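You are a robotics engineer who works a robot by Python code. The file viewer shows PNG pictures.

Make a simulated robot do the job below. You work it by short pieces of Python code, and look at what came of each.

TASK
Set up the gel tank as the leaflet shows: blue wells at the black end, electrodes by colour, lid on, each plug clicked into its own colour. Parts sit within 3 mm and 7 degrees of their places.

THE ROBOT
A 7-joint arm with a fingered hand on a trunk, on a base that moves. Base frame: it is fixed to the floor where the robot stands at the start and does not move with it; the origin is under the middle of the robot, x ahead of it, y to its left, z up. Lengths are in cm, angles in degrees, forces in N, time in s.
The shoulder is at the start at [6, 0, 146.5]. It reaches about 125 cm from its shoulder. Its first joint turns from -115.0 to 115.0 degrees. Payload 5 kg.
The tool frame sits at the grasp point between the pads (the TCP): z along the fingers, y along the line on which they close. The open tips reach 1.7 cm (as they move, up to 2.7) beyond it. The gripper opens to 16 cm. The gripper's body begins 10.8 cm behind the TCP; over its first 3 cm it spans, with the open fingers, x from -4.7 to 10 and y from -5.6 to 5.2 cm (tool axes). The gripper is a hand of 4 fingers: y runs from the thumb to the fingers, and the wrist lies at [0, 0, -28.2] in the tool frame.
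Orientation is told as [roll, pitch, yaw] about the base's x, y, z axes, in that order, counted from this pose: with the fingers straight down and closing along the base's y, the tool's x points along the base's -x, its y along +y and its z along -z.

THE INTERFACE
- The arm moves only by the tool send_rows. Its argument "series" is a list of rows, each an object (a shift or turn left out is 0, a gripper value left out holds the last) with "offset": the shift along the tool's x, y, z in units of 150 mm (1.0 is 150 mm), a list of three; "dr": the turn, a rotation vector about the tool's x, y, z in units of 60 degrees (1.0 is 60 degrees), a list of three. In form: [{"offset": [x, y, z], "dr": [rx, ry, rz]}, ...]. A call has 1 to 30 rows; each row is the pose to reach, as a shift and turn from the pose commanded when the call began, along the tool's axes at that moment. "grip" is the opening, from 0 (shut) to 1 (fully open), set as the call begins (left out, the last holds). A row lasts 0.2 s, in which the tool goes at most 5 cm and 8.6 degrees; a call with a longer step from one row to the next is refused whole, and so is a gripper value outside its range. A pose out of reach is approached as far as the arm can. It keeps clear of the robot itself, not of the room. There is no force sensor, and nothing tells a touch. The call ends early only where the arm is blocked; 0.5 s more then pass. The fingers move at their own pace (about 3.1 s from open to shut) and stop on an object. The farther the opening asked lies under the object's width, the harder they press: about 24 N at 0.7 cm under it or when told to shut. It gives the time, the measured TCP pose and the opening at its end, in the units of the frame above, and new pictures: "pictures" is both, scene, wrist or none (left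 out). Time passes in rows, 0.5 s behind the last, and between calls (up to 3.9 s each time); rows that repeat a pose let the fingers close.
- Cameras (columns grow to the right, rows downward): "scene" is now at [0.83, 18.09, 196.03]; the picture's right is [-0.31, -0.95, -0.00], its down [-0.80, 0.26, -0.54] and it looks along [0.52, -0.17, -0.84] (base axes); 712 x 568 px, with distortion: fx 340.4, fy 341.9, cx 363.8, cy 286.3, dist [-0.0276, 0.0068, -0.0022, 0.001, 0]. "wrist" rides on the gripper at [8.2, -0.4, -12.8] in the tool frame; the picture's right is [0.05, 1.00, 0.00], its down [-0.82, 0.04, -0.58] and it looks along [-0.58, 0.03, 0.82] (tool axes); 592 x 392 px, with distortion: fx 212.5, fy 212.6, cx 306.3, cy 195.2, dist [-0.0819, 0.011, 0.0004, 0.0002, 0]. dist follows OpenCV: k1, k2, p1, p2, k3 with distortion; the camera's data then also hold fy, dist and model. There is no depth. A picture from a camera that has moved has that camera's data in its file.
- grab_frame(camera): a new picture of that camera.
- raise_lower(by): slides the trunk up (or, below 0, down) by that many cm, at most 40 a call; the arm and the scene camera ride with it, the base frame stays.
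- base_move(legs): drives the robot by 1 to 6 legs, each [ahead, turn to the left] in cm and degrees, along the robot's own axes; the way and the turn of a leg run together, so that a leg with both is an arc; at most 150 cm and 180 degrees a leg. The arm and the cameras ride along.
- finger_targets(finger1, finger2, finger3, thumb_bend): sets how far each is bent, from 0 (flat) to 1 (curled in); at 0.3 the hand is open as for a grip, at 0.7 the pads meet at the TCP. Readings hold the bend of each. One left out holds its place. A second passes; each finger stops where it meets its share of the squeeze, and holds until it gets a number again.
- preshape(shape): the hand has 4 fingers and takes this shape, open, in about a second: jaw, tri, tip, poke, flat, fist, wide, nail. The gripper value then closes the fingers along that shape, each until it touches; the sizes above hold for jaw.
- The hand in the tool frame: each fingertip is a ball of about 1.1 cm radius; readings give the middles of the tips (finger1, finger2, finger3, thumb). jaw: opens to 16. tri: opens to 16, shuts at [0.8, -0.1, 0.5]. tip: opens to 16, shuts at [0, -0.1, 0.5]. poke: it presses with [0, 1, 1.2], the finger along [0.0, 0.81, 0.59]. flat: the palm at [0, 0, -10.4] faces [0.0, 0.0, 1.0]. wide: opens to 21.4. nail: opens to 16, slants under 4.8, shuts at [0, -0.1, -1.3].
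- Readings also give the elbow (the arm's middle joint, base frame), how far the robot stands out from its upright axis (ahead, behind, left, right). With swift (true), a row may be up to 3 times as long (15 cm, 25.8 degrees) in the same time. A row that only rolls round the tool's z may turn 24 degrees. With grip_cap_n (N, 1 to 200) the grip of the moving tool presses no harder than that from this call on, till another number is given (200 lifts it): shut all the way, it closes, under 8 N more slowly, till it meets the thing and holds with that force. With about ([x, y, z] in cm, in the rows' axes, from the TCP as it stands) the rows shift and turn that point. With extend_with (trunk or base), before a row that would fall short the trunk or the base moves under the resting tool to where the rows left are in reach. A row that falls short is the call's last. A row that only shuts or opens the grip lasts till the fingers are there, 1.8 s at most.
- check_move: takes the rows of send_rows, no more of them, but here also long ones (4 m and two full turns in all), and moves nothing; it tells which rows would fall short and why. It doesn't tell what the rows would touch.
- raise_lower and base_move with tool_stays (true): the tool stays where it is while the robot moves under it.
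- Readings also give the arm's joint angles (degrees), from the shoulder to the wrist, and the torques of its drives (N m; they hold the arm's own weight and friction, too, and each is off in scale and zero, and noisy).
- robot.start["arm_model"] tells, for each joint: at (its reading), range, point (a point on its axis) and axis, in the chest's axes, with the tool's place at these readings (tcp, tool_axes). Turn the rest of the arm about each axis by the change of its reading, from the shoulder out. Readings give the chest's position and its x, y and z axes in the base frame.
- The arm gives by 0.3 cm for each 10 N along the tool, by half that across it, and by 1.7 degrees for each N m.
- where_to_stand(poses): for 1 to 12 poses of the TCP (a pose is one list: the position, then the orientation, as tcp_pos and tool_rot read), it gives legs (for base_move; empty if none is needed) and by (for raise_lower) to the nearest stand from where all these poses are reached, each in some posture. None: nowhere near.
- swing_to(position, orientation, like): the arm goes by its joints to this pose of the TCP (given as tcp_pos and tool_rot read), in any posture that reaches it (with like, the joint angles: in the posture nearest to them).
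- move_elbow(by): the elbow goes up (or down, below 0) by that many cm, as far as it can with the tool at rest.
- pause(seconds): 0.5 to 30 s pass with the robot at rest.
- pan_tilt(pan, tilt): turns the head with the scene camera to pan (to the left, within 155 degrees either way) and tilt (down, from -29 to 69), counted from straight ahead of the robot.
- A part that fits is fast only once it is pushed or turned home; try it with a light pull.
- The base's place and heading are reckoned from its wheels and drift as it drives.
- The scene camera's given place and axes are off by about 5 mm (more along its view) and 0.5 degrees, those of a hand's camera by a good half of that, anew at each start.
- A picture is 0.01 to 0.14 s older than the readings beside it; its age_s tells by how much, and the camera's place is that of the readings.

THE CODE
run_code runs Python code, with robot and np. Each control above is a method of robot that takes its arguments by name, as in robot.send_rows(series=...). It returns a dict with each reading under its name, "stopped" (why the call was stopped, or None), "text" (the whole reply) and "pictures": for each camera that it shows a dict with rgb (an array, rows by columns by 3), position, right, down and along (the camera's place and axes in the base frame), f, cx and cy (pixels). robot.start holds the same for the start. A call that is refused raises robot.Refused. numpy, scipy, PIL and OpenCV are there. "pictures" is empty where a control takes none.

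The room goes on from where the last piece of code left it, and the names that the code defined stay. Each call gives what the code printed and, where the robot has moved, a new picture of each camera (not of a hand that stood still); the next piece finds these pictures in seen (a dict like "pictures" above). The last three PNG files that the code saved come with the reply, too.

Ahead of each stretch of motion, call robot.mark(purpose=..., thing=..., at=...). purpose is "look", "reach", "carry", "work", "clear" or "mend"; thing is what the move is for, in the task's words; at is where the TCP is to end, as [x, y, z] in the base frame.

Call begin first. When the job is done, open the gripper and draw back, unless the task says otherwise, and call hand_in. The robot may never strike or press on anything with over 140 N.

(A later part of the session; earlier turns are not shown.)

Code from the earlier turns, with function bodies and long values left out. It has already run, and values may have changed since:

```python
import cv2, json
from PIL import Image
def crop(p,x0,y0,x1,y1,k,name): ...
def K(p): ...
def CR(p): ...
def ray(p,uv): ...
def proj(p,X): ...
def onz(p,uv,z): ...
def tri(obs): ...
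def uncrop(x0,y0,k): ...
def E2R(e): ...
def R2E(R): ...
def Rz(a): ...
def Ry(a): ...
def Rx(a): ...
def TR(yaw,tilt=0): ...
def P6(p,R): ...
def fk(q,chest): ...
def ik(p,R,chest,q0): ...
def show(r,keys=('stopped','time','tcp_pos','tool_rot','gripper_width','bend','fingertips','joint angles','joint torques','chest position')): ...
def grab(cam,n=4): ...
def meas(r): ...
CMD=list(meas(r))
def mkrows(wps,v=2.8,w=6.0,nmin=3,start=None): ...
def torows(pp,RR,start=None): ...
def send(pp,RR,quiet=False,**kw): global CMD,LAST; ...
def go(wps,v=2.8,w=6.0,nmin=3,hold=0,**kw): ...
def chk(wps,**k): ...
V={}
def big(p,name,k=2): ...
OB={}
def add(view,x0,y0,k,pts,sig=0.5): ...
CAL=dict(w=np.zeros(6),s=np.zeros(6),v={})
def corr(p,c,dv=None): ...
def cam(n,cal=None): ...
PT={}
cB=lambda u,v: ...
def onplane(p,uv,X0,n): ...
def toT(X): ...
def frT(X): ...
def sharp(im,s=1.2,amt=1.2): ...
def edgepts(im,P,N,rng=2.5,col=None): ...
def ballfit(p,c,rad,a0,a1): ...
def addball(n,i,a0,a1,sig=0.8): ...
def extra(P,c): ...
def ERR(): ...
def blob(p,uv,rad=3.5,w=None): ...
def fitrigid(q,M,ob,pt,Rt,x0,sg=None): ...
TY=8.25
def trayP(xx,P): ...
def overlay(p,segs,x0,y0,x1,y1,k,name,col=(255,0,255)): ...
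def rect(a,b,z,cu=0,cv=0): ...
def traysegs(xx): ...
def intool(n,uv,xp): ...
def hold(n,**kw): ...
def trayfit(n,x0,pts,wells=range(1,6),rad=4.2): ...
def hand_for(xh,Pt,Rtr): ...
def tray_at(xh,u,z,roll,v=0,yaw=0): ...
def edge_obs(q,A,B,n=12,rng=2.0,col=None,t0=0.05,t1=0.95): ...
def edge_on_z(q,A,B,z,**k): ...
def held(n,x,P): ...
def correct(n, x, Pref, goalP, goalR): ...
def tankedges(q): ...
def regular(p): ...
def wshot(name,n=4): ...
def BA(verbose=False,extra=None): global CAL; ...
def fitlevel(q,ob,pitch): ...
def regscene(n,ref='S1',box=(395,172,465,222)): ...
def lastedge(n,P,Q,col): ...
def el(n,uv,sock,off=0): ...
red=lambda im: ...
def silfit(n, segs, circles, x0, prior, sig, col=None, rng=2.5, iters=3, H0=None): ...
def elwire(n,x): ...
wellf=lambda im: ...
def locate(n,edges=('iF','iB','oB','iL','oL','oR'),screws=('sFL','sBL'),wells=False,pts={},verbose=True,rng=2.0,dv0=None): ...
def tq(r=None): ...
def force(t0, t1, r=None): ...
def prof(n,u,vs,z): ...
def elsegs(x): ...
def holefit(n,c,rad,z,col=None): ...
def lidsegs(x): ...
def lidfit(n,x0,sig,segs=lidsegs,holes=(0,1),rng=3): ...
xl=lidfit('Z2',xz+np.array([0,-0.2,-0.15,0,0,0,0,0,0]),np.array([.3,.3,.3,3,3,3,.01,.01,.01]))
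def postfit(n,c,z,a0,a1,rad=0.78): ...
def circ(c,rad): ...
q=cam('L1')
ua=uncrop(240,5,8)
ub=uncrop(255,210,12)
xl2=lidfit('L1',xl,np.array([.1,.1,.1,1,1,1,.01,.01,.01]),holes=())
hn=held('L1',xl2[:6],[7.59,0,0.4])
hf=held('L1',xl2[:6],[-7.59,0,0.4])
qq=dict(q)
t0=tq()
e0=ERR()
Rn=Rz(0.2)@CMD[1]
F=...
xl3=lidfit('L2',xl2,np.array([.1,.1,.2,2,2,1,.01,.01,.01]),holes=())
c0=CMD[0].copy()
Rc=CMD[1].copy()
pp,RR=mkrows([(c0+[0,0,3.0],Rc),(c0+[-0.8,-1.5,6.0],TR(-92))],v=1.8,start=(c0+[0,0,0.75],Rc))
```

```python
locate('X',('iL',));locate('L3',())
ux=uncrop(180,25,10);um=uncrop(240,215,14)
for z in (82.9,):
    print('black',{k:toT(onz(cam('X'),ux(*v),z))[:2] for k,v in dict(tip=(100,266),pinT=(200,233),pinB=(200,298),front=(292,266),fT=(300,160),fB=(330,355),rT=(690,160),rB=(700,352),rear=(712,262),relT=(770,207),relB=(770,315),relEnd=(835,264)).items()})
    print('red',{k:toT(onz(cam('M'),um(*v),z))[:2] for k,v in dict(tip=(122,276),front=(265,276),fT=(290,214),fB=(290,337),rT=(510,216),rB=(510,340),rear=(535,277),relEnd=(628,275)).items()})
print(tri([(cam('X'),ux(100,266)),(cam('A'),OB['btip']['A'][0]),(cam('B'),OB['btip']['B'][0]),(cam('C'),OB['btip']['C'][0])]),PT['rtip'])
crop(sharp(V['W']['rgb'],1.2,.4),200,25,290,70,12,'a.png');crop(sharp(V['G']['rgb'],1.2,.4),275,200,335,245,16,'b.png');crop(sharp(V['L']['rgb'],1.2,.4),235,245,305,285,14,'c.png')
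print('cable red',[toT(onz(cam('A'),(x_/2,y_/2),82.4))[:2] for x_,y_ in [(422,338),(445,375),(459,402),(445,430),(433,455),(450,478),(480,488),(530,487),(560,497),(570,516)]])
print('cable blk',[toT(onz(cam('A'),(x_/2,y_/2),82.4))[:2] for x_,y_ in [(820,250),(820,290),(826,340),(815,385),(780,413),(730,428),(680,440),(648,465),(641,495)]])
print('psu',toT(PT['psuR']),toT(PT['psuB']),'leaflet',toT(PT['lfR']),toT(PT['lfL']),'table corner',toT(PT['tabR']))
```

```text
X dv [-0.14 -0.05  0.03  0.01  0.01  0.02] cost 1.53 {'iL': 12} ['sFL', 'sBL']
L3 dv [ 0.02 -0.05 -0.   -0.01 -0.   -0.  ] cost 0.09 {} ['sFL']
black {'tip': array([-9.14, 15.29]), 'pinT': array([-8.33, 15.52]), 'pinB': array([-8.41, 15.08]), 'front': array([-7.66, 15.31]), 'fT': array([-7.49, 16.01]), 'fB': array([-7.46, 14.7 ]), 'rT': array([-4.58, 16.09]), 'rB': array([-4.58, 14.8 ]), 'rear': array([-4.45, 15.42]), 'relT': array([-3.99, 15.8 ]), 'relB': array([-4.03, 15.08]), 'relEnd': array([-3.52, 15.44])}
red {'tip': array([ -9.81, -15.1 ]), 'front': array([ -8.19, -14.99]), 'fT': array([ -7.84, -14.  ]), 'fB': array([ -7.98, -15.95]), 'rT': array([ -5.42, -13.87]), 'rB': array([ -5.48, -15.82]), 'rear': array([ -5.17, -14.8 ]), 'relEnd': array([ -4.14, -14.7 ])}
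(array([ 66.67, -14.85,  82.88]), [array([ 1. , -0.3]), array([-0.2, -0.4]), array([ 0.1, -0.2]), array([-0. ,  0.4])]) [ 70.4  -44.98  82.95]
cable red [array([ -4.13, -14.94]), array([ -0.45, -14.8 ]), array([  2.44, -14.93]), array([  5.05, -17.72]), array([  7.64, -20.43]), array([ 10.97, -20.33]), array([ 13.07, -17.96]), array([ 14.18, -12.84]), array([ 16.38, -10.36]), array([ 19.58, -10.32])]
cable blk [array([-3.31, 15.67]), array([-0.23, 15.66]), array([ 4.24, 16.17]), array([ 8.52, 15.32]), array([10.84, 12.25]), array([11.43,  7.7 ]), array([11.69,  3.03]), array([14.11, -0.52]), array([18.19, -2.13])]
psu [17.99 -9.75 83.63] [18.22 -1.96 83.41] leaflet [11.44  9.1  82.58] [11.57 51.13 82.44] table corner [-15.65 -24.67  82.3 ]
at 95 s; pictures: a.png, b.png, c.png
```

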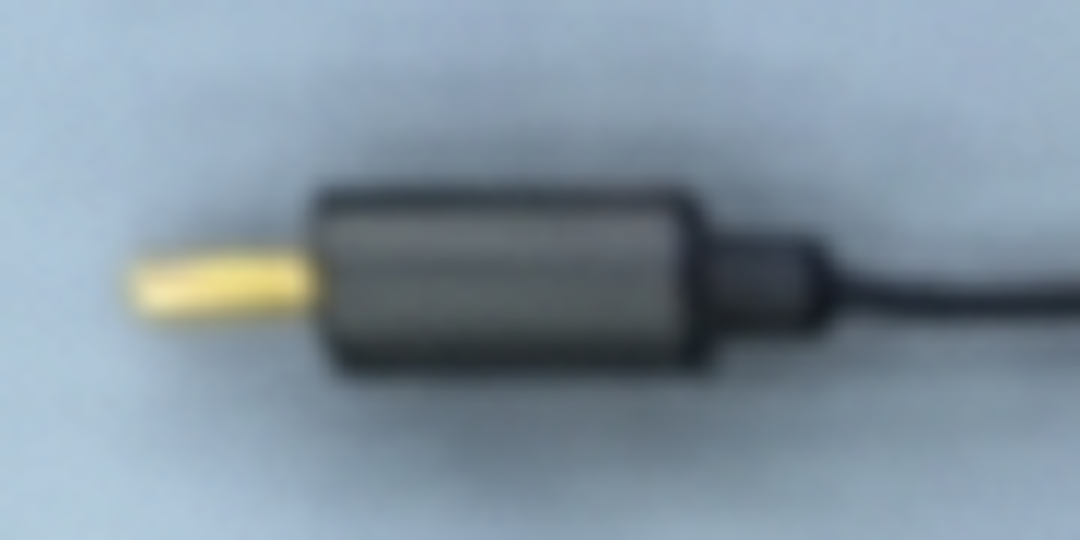

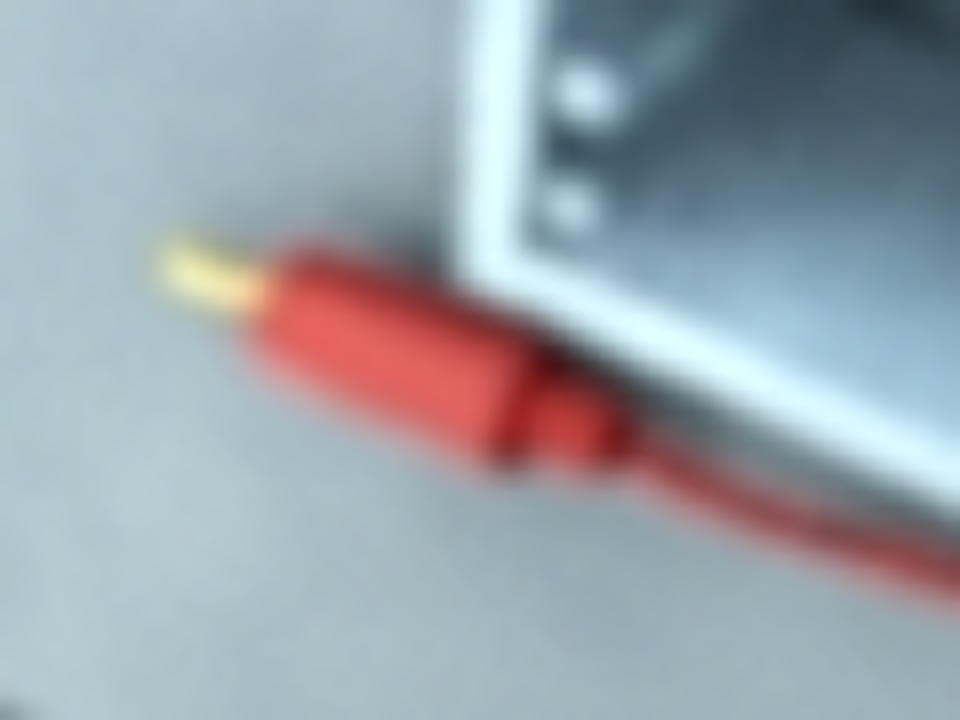

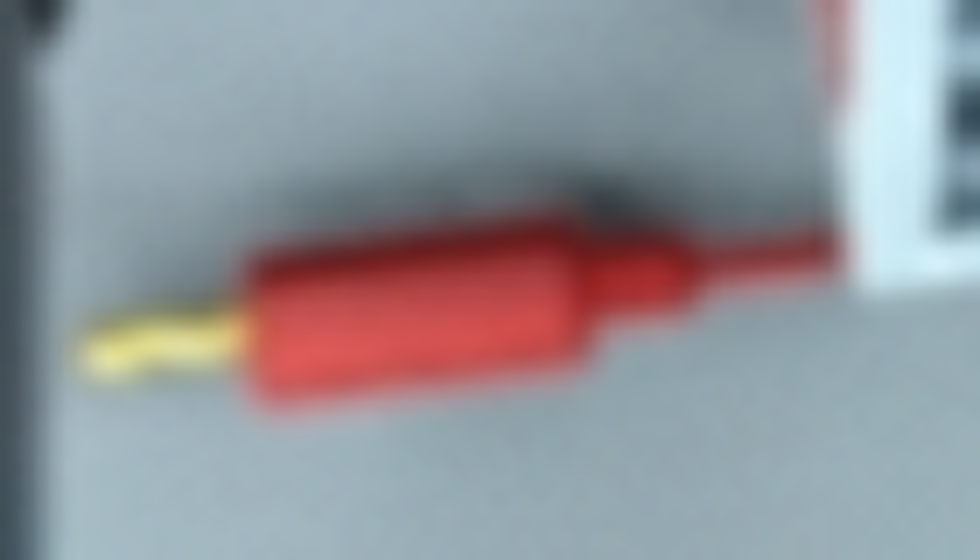

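```python
ZT=82.25
pr=frT([-6.6,-14.9,82.9]);Rp=TR(TY+4-180)
robot.mark(purpose='reach',thing='red plug',at=[float(pr[0]),float(pr[1]),82.6])
r=robot.preshape(shape='nail');LAST=r;show(r)
E0=np.array([-0.05,-0.1,-0.12])
hov=np.array([pr[0],pr[1],87.5])-E0
chk([(hov+[0.5,1.5,5.5],TR(-150)),(hov+[0,0,2.5],Rp),(hov,Rp)])
r=go([(hov+[0.5,1.5,6.0],TR(-150)),(hov+[0,0,2.5],Rp),(hov,Rp)],grip=2.4/16)
wshot('PA');big(V['PA'],'a.png')
```

```text
{'stopped': None, 'time': 95.8, 'tcp_pos': [77.18, -30.11, 95.11], 'tool_rot': [0.0, 0.0, -91.7], 'gripper_width': 15.93, 'bend': [0.01, 0.31, 0.01, 0.31], 'fingertips': [[2.97, 12.42, -1.41], [0.03, 8.94, 0.72], [-3.01, 12.42, -1.43], [0.03, -8.98, 0.57]], 'joint angles': [23.3, 45.4, 0.5, 83.2, -0.5, 51.4, -20.9], 'joint torques': [-1.24, -60.8, -1.84, -17.34, 0.08, 0.48, -0.49], 'chest position': [-0.05, 0.02, 116.57]}
17 every row is in reach
fingertips at the last pose, as now bent (base frame): [[79.0, -55.8, 88.9], [75.3, -53.1, 86.8], [73.2, -57.2, 89.0], [71.5, -35.6, 86.9]]
{'stopped': None, 'time': 99.7, 'tcp_pos': [73.4, -44.26, 87.37], 'tool_rot': [0.0, -0.3, -168.0], 'gripper_width': 2.35, 'bend': [0.02, 0.7, 0.01, 0.54], 'fingertips': [[3.08, 12.43, -1.49], [0.06, 2.21, -1.16], [-3.01, 12.42, -1.43], [0.0, -2.55, -1.36]], 'joint angles': [23.6, 55.3, -16.3, 76.3, 17.1, 50.9, 33.8], 'joint torques': [-0.19, -65.58, -6.98, -16.57, -0.38, 0.35, -0.51], 'chest position': [-0.04, 0.03, 116.58]}
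err [-0.1   0.03 -0.25] [-0.06  0.29 -0.25] rows 17
at 100 s; pictures: scene, wrist, a.png
```

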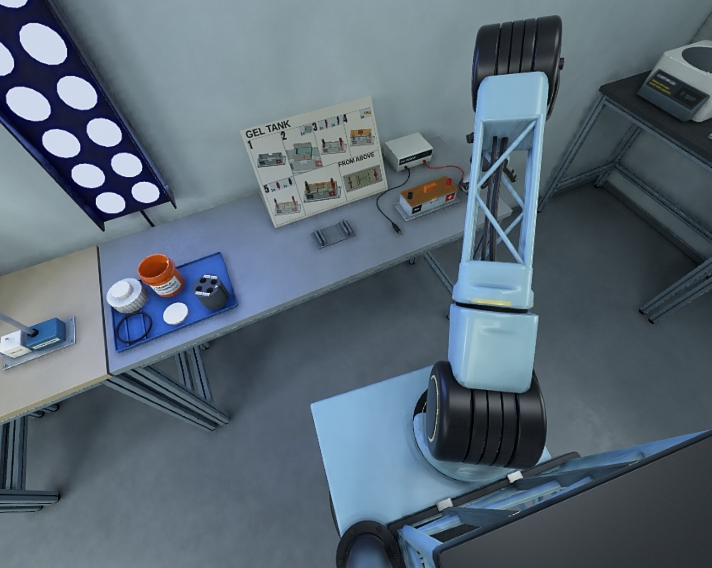

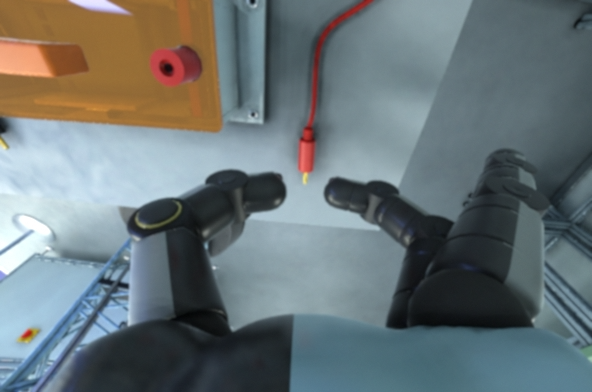

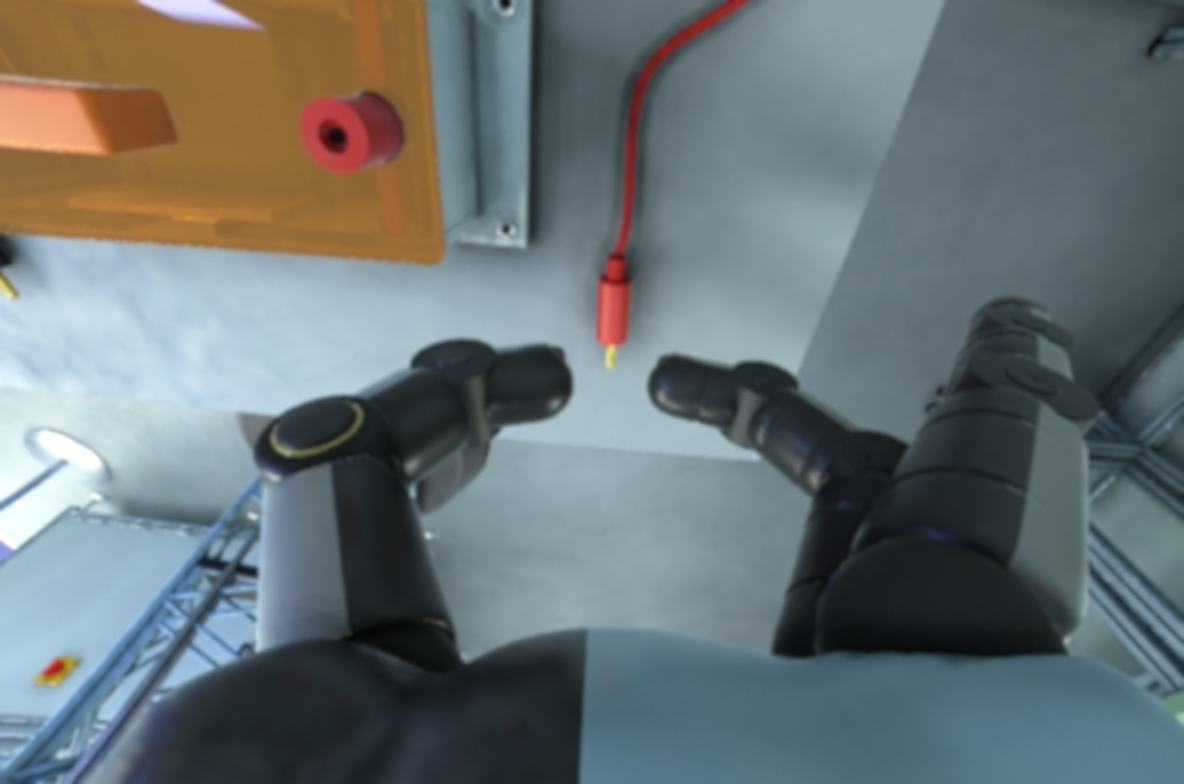

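```python
def gam(p,g=0.6): return np.clip((p['rgb']/255.)**g*255,0,255).astype(np.uint8)
crop(sharp(gam(V['PA']),1.2,.5),195,115,415,260,5,'a.png')
crop(sharp(gam(V['PA'],.8),1.2,.5),140,0,280,140,7,'b.png')
crop(sharp(gam(V['PA'],.8),1.2,.5),285,120,330,190,14,'c.png')
```

```text
at 100 s; pictures: a.png, b.png, c.png
```

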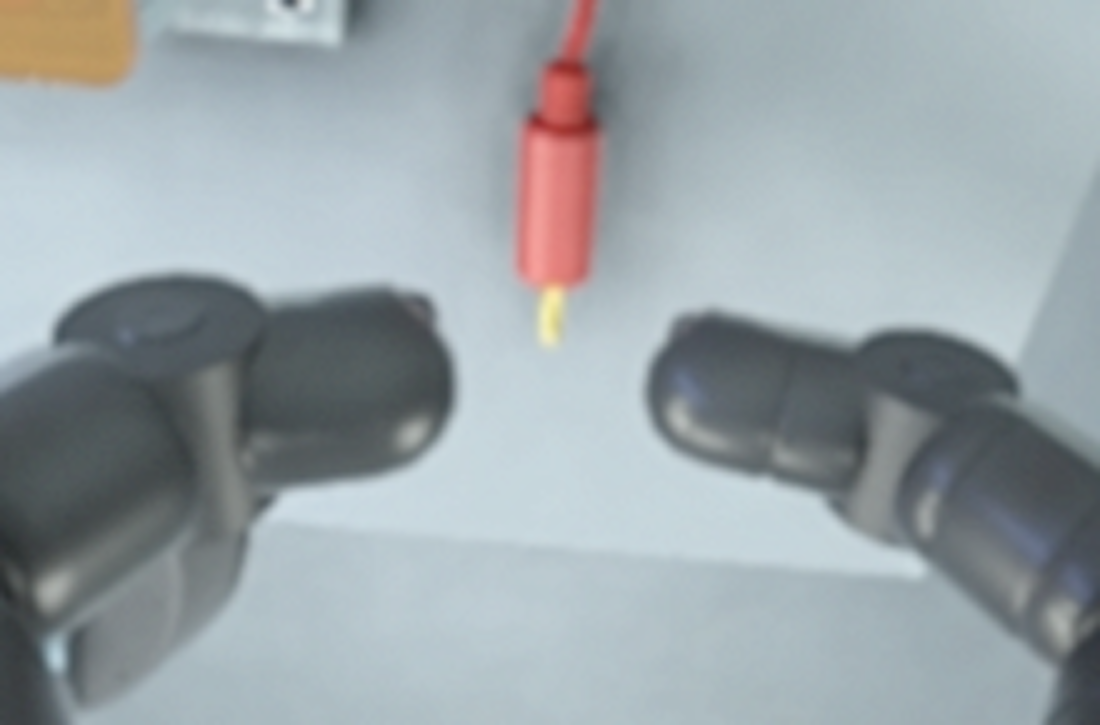

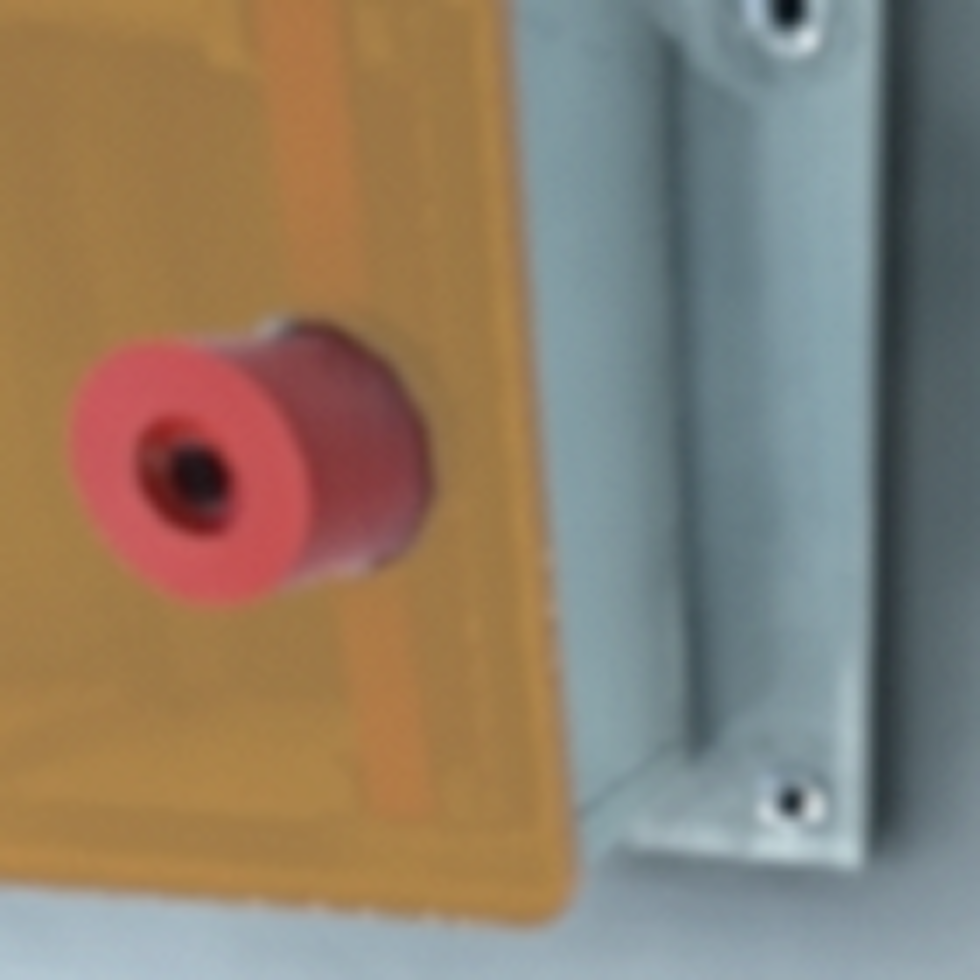

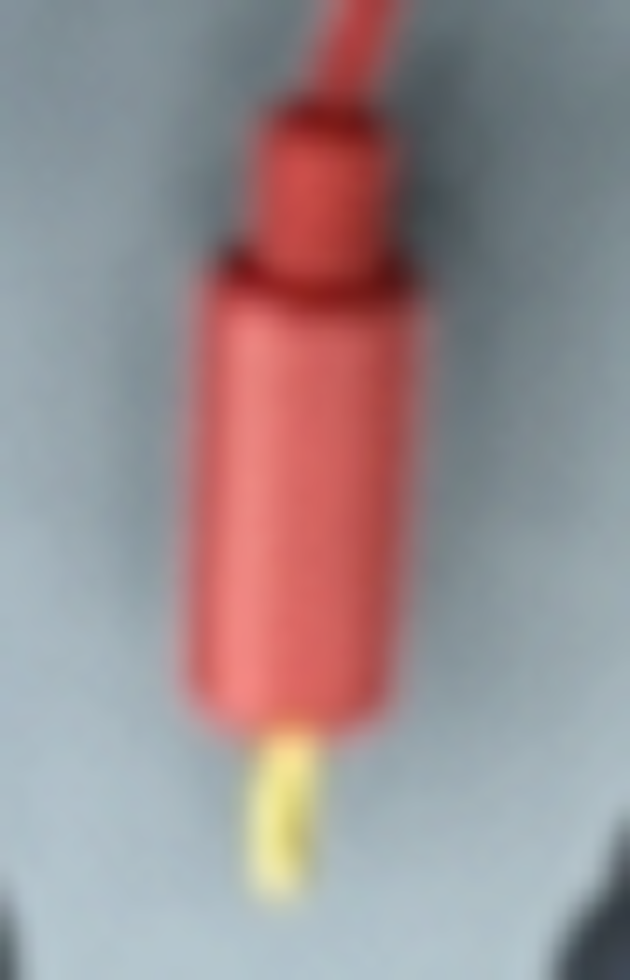

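```python
add('PA',140,0,7,dict(sFR=(792,802),sBR=(788,8),sR=(190,474),pFR=(864,872)),0.4)
add('PA',285,120,14,dict(rtip=(278,903)),0.5)
add('G',275,100,8,dict(sBR=(762,1012)),0.5)
add('A',220,110,7,dict(pFR=(88,376)),0.6)
for n,uv in [('L2',(600,501)),('L3',(643,407))]:
    c=blob(V[n],uncrop(0,0,2)(*uv),3,lambda im:-im[...,0]);print(n,c,uncrop(0,0,2)(*uv));OB['sR'][n]=(np.array(uncrop(0,0,2)(*uv)),0.5)
for n,uv in [('L2',(625,117)),('L3',(607,73))]: OB.setdefault('sB',{})[n]=(np.array(uncrop(0,0,2)(*uv)),0.5)
add('L1',240,5,8,dict(sB=(553,430)),0.4)
for n in ('L1','L2','L3','X','W','Y'):
    for k in ('sFL','sBL'):
        pr_=proj(cam(n),PT[k])[0]
        if pr_[1]>5: OB[k][n]=(blob(V[n],pr_,2.5,lambda im:-im.mean(-1)),0.4)
add('L3',0,0,2,dict(rtip=(524,441),psuR=(905,353),psuB=(937,236)),0.7)
add('X',180,25,10,dict(btip=(100,266)),0.5);add('W',200,25,12,dict(btip=(128,290)),0.5)
add('Y',235,60,5,dict(sB=(362,576)),0.6)
vsave=dict(CAL['v'])
BA(False,extra)
for k,v in vsave.items(): CAL['v'].setdefault(k,v)
print({k:CAL['v'][k] for k in ('PA','L1','L2','L3','X','W','Y')})
for n in 'sR sB sFL sBL sFR sBR rFL rBR rtip btip'.split(): print(n,toT(PT[n]),{v:tuple(np.round(proj(cam(v),PT[n])[0]-OB[n][v][0],1).tolist()) for v in OB[n] if v in('PA','L2','L3','Y')})
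up=uncrop(285,120,14);q=corr(V['PA'],CAL['w']);pt,Rt=V['PA']['tcp']
for k,uv in dict(tip=(278,903),front=(288,695),rear=(316,272),relEnd=(330,112),l=(190,500),r=(415,510)).items():
    X=onz(cam('PA'),up(*uv),82.9);print(k,toT(X),Rt.T@(X-CAL['v']['PA'][:3]-pt))
def TH(head,alpha=90): return TR(TY+head-180,alpha)
print(TH(0))
for hd in (0,-10):
    chk([(CMD[0]+[0,0,4],CMD[1]),(frT([-4,-11,96]),TH(hd/2,45)),(frT([1.3,-7.65,94.5]),TH(hd)),(frT([1.3,-7.65,91]),TH(hd))])
    q_,e_=ik(frT([1.3,-7.65,91]),TH(hd),np.array(LAST['chest position']),np.array([45,50,10,120,60,30,-10.]));print(q_,e_,fk(q_,np.array(LAST['chest position']))[2][3:])
```

```text
L2 [299.32 249.76] (299.75, 250.25)
L3 [321.45 202.44] (321.25, 203.25)
w [ 0.16  0.25 -0.07  0.04 -0.2  -0.34] [0.04 0.05 0.08 0.09 0.09 0.09] s [-0.18  0.08 -0.61 -0.36 -0.23 -0.32]
{'PA': array([-0.04,  0.04, -0.  ,  0.01, -0.  ,  0.02]), 'L1': array([-0.01, -0.01, -0.  ,  0.01, -0.01, -0.  ]), 'L2': array([ 0.02, -0.03, -0.  ,  0.01,  0.02,  0.  ]), 'L3': array([ 0.03, -0.03, -0.01, -0.04, -0.01, -0.02]), 'X': array([-0.1 , -0.05,  0.  , -0.01,  0.02,  0.01]), 'W': array([ 0.03,  0.06, -0.01,  0.02, -0.01, -0.01]), 'Y': array([ 0.02,  0.03, -0.01,  0.01, -0.  ,  0.01])}
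sR [ 0.05 -7.65 89.57] {'PA': (-0.0, 0.1), 'L2': (-0.1, -0.0), 'L3': (0.4, -0.0)}
sB [-0.04  7.53 89.4 ] {'L2': (0.3, 0.3), 'L3': (-0.3, -0.3), 'Y': (0.2, -0.2)}
sFL [-3.71 10.14 82.83] {'L2': (0.0, -0.0), 'L3': (0.2, 0.2), 'Y': (-0.0, 0.1)}
sBL [ 3.67 10.18 82.84] {'L2': (-0.2, -0.2), 'Y': (0.1, -0.1)}
sFR [ -3.61 -10.14  82.91] {'PA': (-0.1, -0.1)}
sBR [  3.71 -10.08  82.77] {'PA': (-0.0, 0.1)}
rFL [-3.42  8.93 87.38] {}
rBR [ 3.64 -9.02 87.27] {}
rtip [ -9.68 -15.05  82.96] {'PA': (0.1, 0.0), 'L3': (0.1, 0.1)}
btip [-9.07 15.27 82.9 ] {}
tip [ -9.72 -15.05  82.9 ] [-3.04  0.01  4.5 ]
front [ -8.09 -14.92  82.9 ] [-1.4  -0.01  4.49]
rear [ -5.18 -14.75  82.9 ] [1.52 0.01 4.48]
relEnd [ -4.19 -14.71  82.9 ] [2.51 0.04 4.47]
l [ -6.77 -14.14  82.9 ] [-0.04 -0.7   4.48]
r [ -6.67 -15.57  82.9 ] [-0.02  0.73  4.48]
[[ 0.    0.14  0.99]
 [ 0.   -0.99  0.14]
 [ 1.    0.   -0.  ]]
22 every row is in reach
fingertips at the last pose, as now bent (base frame): [[80.5, -48.6, 93.9], [79.3, -38.5, 90.9], [80.5, -48.7, 87.9], [78.4, -33.9, 90.9]]
[ 50.95  64.63  12.34 103.17 124.33  73.61 -86.  ] 0.0032958721099655783 [[ 36.22 -35.79 134.17]
 [ 43.3  -39.32 120.99]
 [ 52.35 -40.12  91.  ]
 [ 59.27 -39.12  91.  ]]
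22 every row is in reach
fingertips at the last pose, as now bent (base frame): [[78.3, -48.5, 93.9], [78.9, -38.3, 90.9], [78.3, -48.6, 87.9], [78.8, -33.6, 90.9]]
[ 44.13  62.98   7.9  108.08 140.62  78.45 -89.66] 0.0036295821512076364 [[ 39.67 -31.83 135.47]
 [ 45.81 -34.85 121.7 ]
 [ 52.07 -35.22  91.  ]
 [ 59.06 -35.43  91.  ]]
at 100 s; pictures: scene, wrist
```

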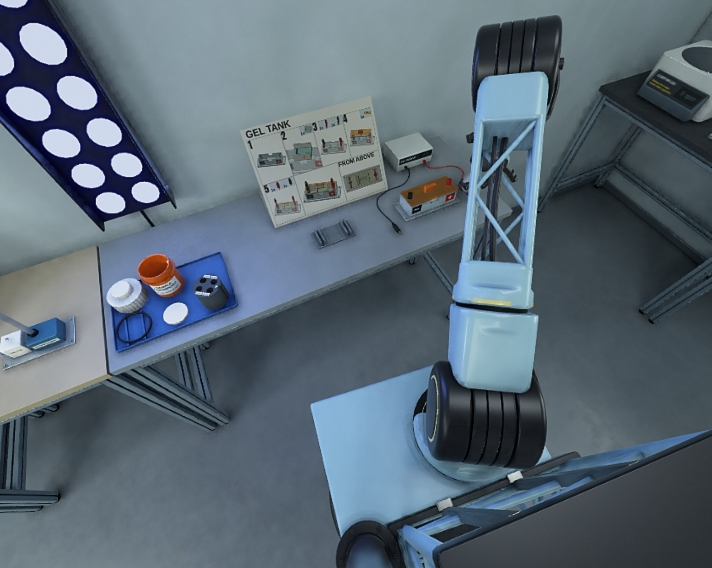

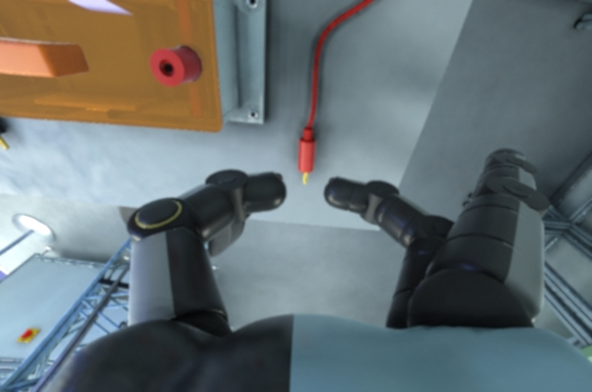

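```python
t0=tq();e0=ERR();Rc=CMD[1].copy();c0=CMD[0]+Rc@np.array([0.33,0.05,0])
r=go([(c0+[0,0,-4.4],Rc)],v=1.6,quiet=True) if False else None
pp=np.array([c0+[0,0,-z] for z in (0.4,1.4,2.6,3.7,4.5,4.9,5.15,5.25)])
r=send(pp,np.array([Rc]*len(pp)));print('F',force(t0,tq()),ERR()-e0)
wshot('PB');crop(sharp(gam(V['PB'],.75),1.2,.5),215,120,395,250,6,'a.png')
```

```text
{'stopped': None, 'time': 101.6, 'tcp_pos': [73.72, -44.36, 82.21], 'tool_rot': [0.0, -0.3, -168.0], 'gripper_width': 2.36, 'bend': [0.02, 0.7, 0.01, 0.54], 'fingertips': [[3.08, 12.43, -1.49], [0.06, 2.21, -1.16], [-3.01, 12.42, -1.43], [0.0, -2.55, -1.36]], 'joint angles': [24.1, 59.4, -15.5, 75.3, 17.8, 47.8, 33.6], 'joint torques': [-0.98, -66.35, -8.01, -16.69, -0.15, 0.07, -0.26], 'chest position': [-0.05, 0.01, 116.57]}
err [-0.11 -0.09 -0.16] [-0.06  0.29 -0.25] rows 8
F [-0.98  0.3  -0.39] [-0.01 -0.12  0.09]
at 102 s; pictures: scene, wrist, a.png
```

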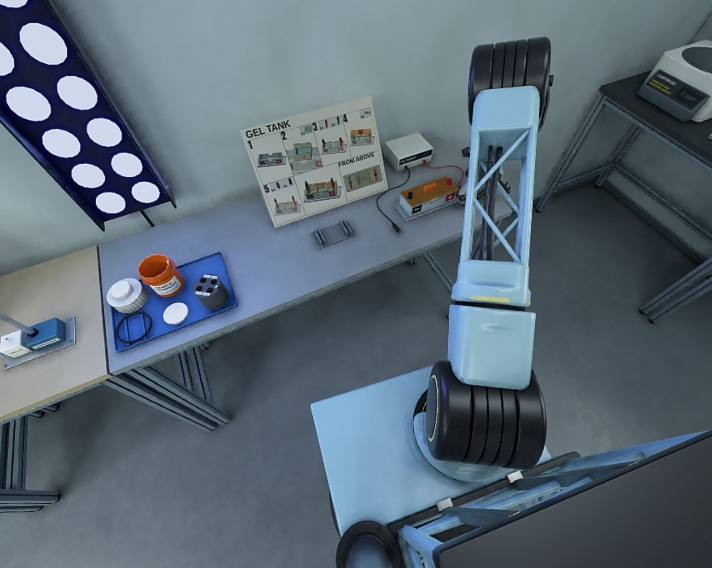

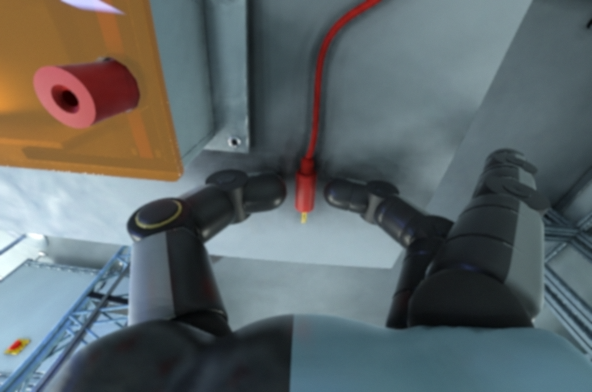

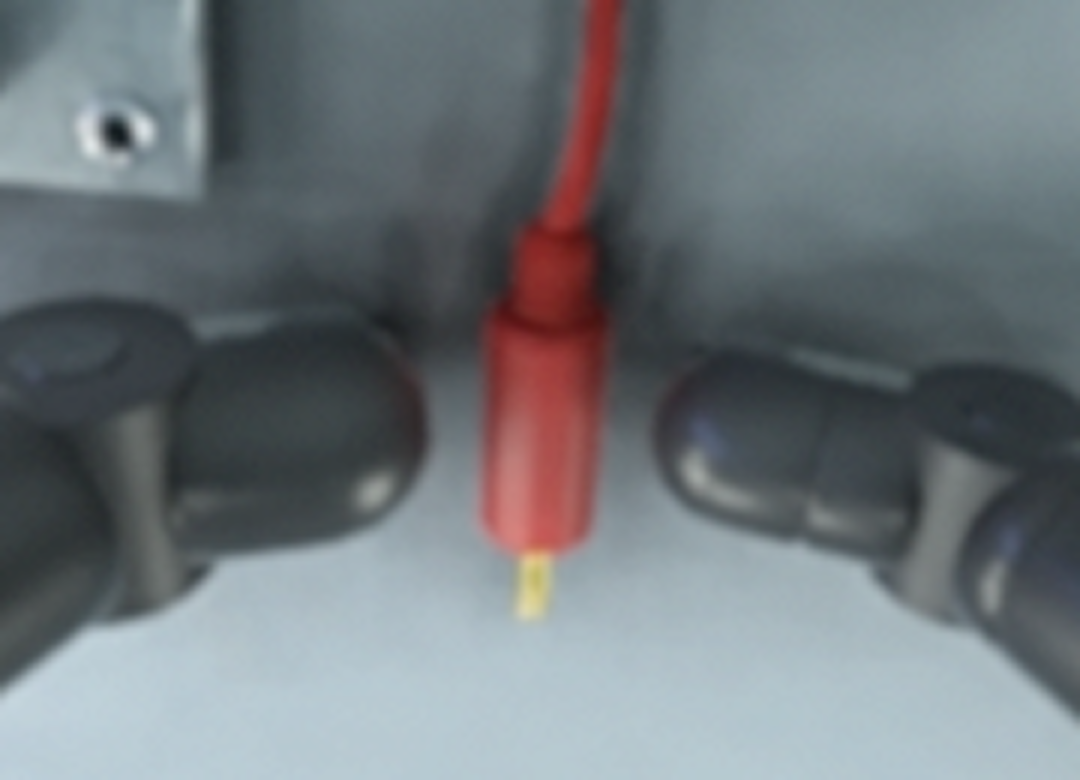

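```python
t1=tq();e1=ERR()
r=go([(CMD[0]+[0,0,-0.22],CMD[1])],nmin=2,v=0.3);print('F',force(t1,tq()),ERR()-e1)
wshot('PC',2)
```

```text
{'stopped': None, 'time': 102.1, 'tcp_pos': [73.84, -44.34, 82.03], 'tool_rot': [0.0, -0.3, -168.0], 'gripper_width': 2.36, 'bend': [0.02, 0.7, 0.01, 0.54], 'fingertips': [[3.08, 12.43, -1.49], [0.06, 2.21, -1.16], [-3.01, 12.42, -1.43], [0.0, -2.55, -1.36]], 'joint angles': [24.1, 59.6, -15.5, 75.2, 17.8, 47.7, 33.6], 'joint torques': [-0.98, -66.76, -6.39, -16.61, -0.36, 0.18, -0.47], 'chest position': [-0.04, 0.01, 116.57]}
err [ 0.01 -0.07 -0.12] [-0.06  0.29 -0.25] rows 2
F [ 0.21 -0.47 -0.42] [0.12 0.02 0.04]
at 102 s; pictures: scene, wrist
```

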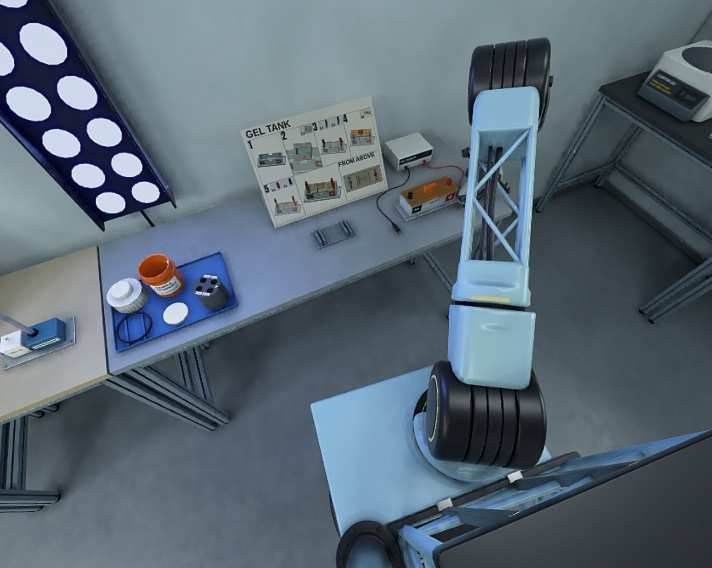

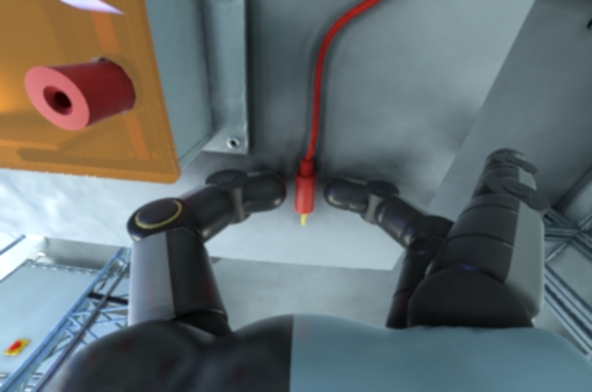

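```python
r=go([(CMD[0]+[0,0,-0.22],CMD[1])],nmin=2,v=0.3);F=force(t1,tq());print('F',F,ERR()-e1)
wshot('PC',2)
if F[2]>1.5:
    r=hold(1,grip=0.0,grip_cap_n=5);print('F',force(t1,tq()))
    wshot('PD');crop(sharp(gam(V['PD'],.75),1.2,.5),215,120,395,250,6,'a.png')
```

```text
{'stopped': None, 'time': 102.8, 'tcp_pos': [73.7, -44.4, 81.8], 'tool_rot': [0.1, -0.3, -168.0], 'gripper_width': 2.39, 'bend': [0.02, 0.7, 0.01, 0.54], 'fingertips': [[3.08, 12.43, -1.49], [0.06, 2.21, -1.16], [-3.01, 12.42, -1.43], [0.0, -2.55, -1.36]], 'joint angles': [24.1, 59.7, -15.4, 75.3, 17.8, 47.5, 33.5], 'joint torques': [-1.07, -63.0, -6.66, -14.87, -0.21, 0.03, -0.36], 'chest position': [-0.07, 0.03, 116.58]}
err [-0.13 -0.13 -0.13] [-0.16  0.27 -0.25] rows 2
F [-0.18 -0.15  4.52] [-0.02 -0.04  0.03]
{'stopped': None, 'time': 103.5, 'tcp_pos': [73.72, -44.39, 81.79], 'tool_rot': [0.0, -0.3, -168.0], 'gripper_width': 1.31, 'bend': [0.02, 0.72, 0.01, 0.58], 'fingertips': [[3.08, 12.43, -1.49], [-0.01, 1.52, -1.2], [-3.01, 12.42, -1.43], [-0.03, -1.85, -1.35]], 'joint angles': [24.1, 59.7, -15.4, 75.2, 17.8, 47.5, 33.5], 'joint torques': [-1.75, -63.45, -7.05, -14.37, -0.21, 0.3, -0.08], 'chest position': [-0.06, 0.03, 116.58]}
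err [-0.11 -0.12 -0.14] [-0.06  0.29 -0.25] rows 1
F [ 0.52 -0.87  3.61]
at 104 s; pictures: scene, wrist, a.png
```

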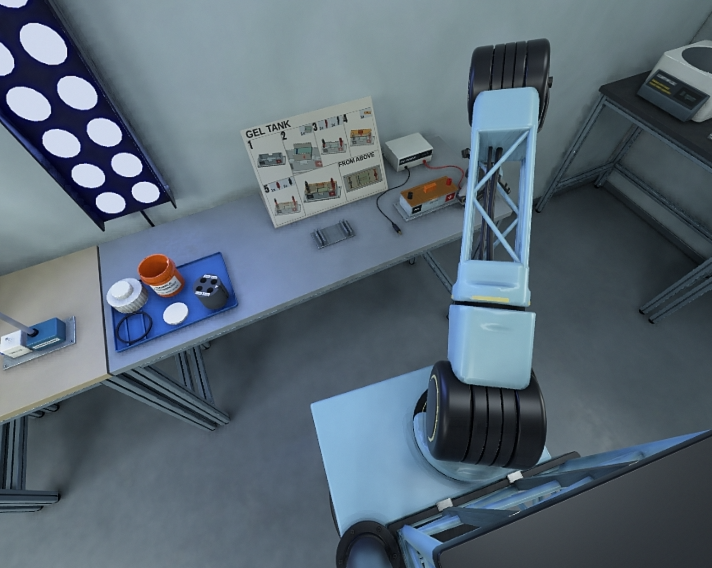

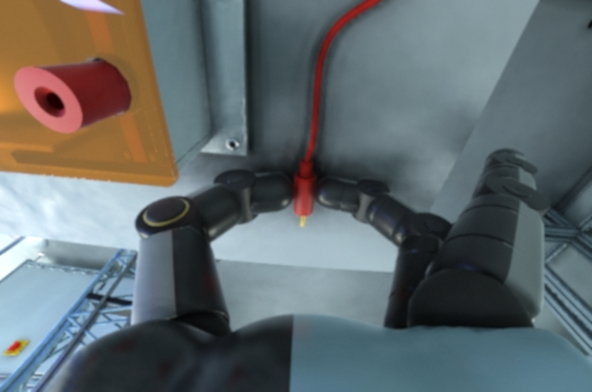

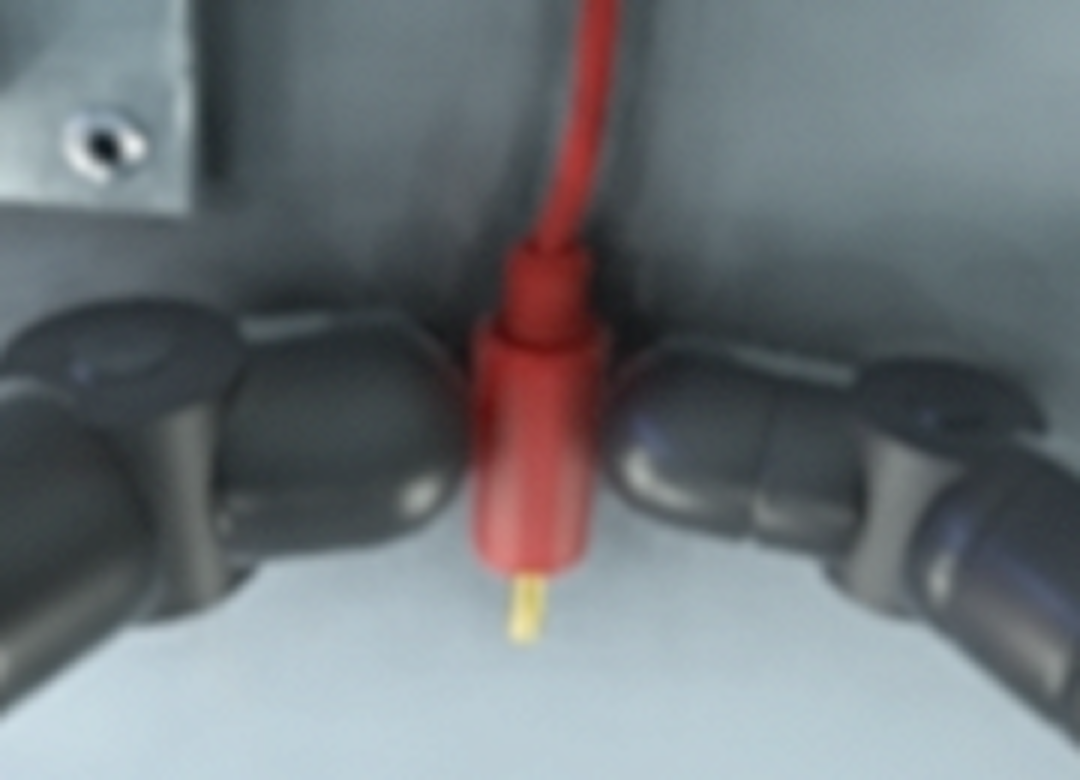

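```python
robot.mark(purpose='carry',thing='red plug',at=[float(v) for v in frT([1.1,-7.65,91.2])])
c0=CMD[0].copy();Rc=CMD[1].copy()
pp=np.array([c0+[0,0,z] for z in (0,0,0.1,0.6,1.4,2.2,3.0)])
r=send(pp,np.array([Rc]*len(pp)))
wshot('PE');crop(sharp(gam(V['PE'],.75),1.2,.5),215,120,395,250,6,'a.png')
```

```text
{'stopped': None, 'time': 105.5, 'tcp_pos': [73.84, -44.34, 84.82], 'tool_rot': [0.1, -0.3, -168.0], 'gripper_width': 0.91, 'bend': [0.22, 0.73, 0.16, 0.58], 'fingertips': [[2.99, 10.08, 0.22], [0.03, 1.36, -1.25], [-2.94, 10.78, -0.23], [0.0, -1.78, -1.4]], 'joint angles': [23.8, 57.4, -15.9, 75.8, 17.4, 49.3, 33.8], 'joint torques': [-0.42, -64.46, -6.55, -16.71, -0.37, 0.46, -0.35], 'chest position': [-0.05, 0.02, 116.57]}
err [ 0.01 -0.07 -0.11] [-0.16  0.27 -0.25] rows 7
at 105 s; pictures: scene, wrist, a.png
```

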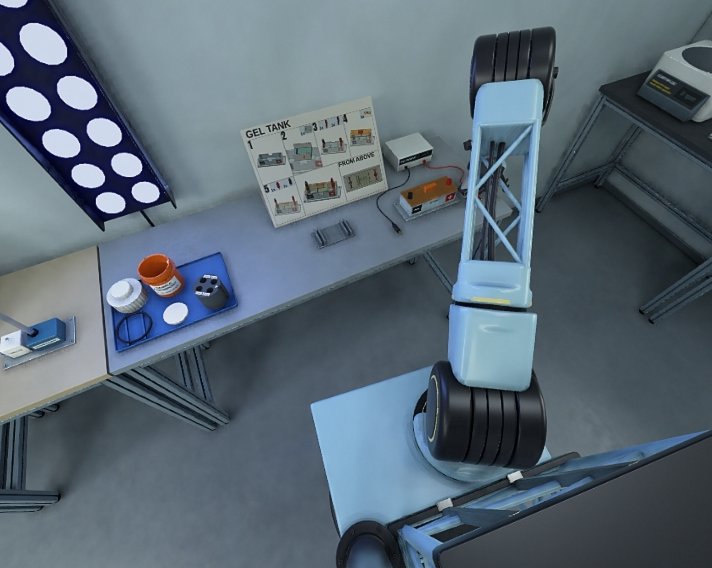

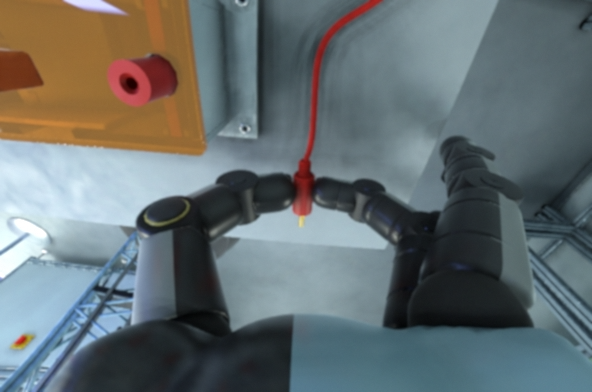

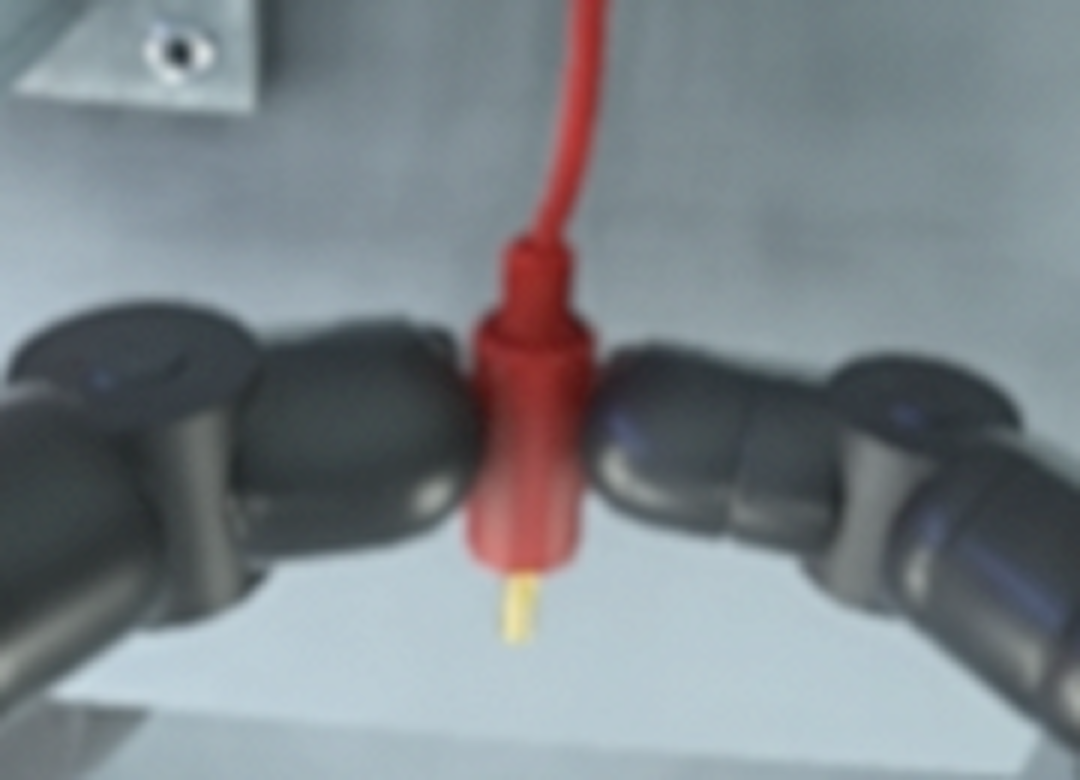

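```python
c0=CMD[0].copy()
pp=np.array([c0+[0,0,z] for z in (0.05,0.2,0.5,0.8,1.0)])
r=send(pp,np.array([Rc]*len(pp)),grip_cap_n=200,grip=0.0)
wshot('PF');crop(sharp(gam(V['PF'],.75),1.2,.5),215,120,395,250,6,'a.png')
im=np.hstack([sharp(V[n]['rgb'],1.2,.5)[150:235,283:325] for n in ('PC','PD','PE','PF')]);Image.fromarray(cv2.resize(np.clip((im/255.)**.7*255,0,255).astype(np.uint8),None,fx=8,fy=8,interpolation=cv2.INTER_CUBIC)).save('b.png')
```

```text
{'stopped': None, 'time': 107.0, 'tcp_pos': [73.66, -44.37, 85.71], 'tool_rot': [0.1, -0.2, -168.0], 'gripper_width': 0.67, 'bend': [0.27, 0.74, 0.27, 0.59], 'fingertips': [[3.06, 9.42, 0.44], [0.07, 1.24, -1.26], [-2.97, 9.45, 0.43], [-0.05, -1.7, -1.36]], 'joint angles': [23.8, 56.7, -16.0, 75.8, 17.2, 50.0, 33.8], 'joint torques': [-0.51, -65.97, -7.1, -16.84, -0.36, 0.57, -0.25], 'chest position': [-0.04, 0.01, 116.57]}
err [-0.17 -0.1  -0.22] [-0.14  0.17 -0.25] rows 5
at 107 s; pictures: scene, wrist, a.png, b.png
```

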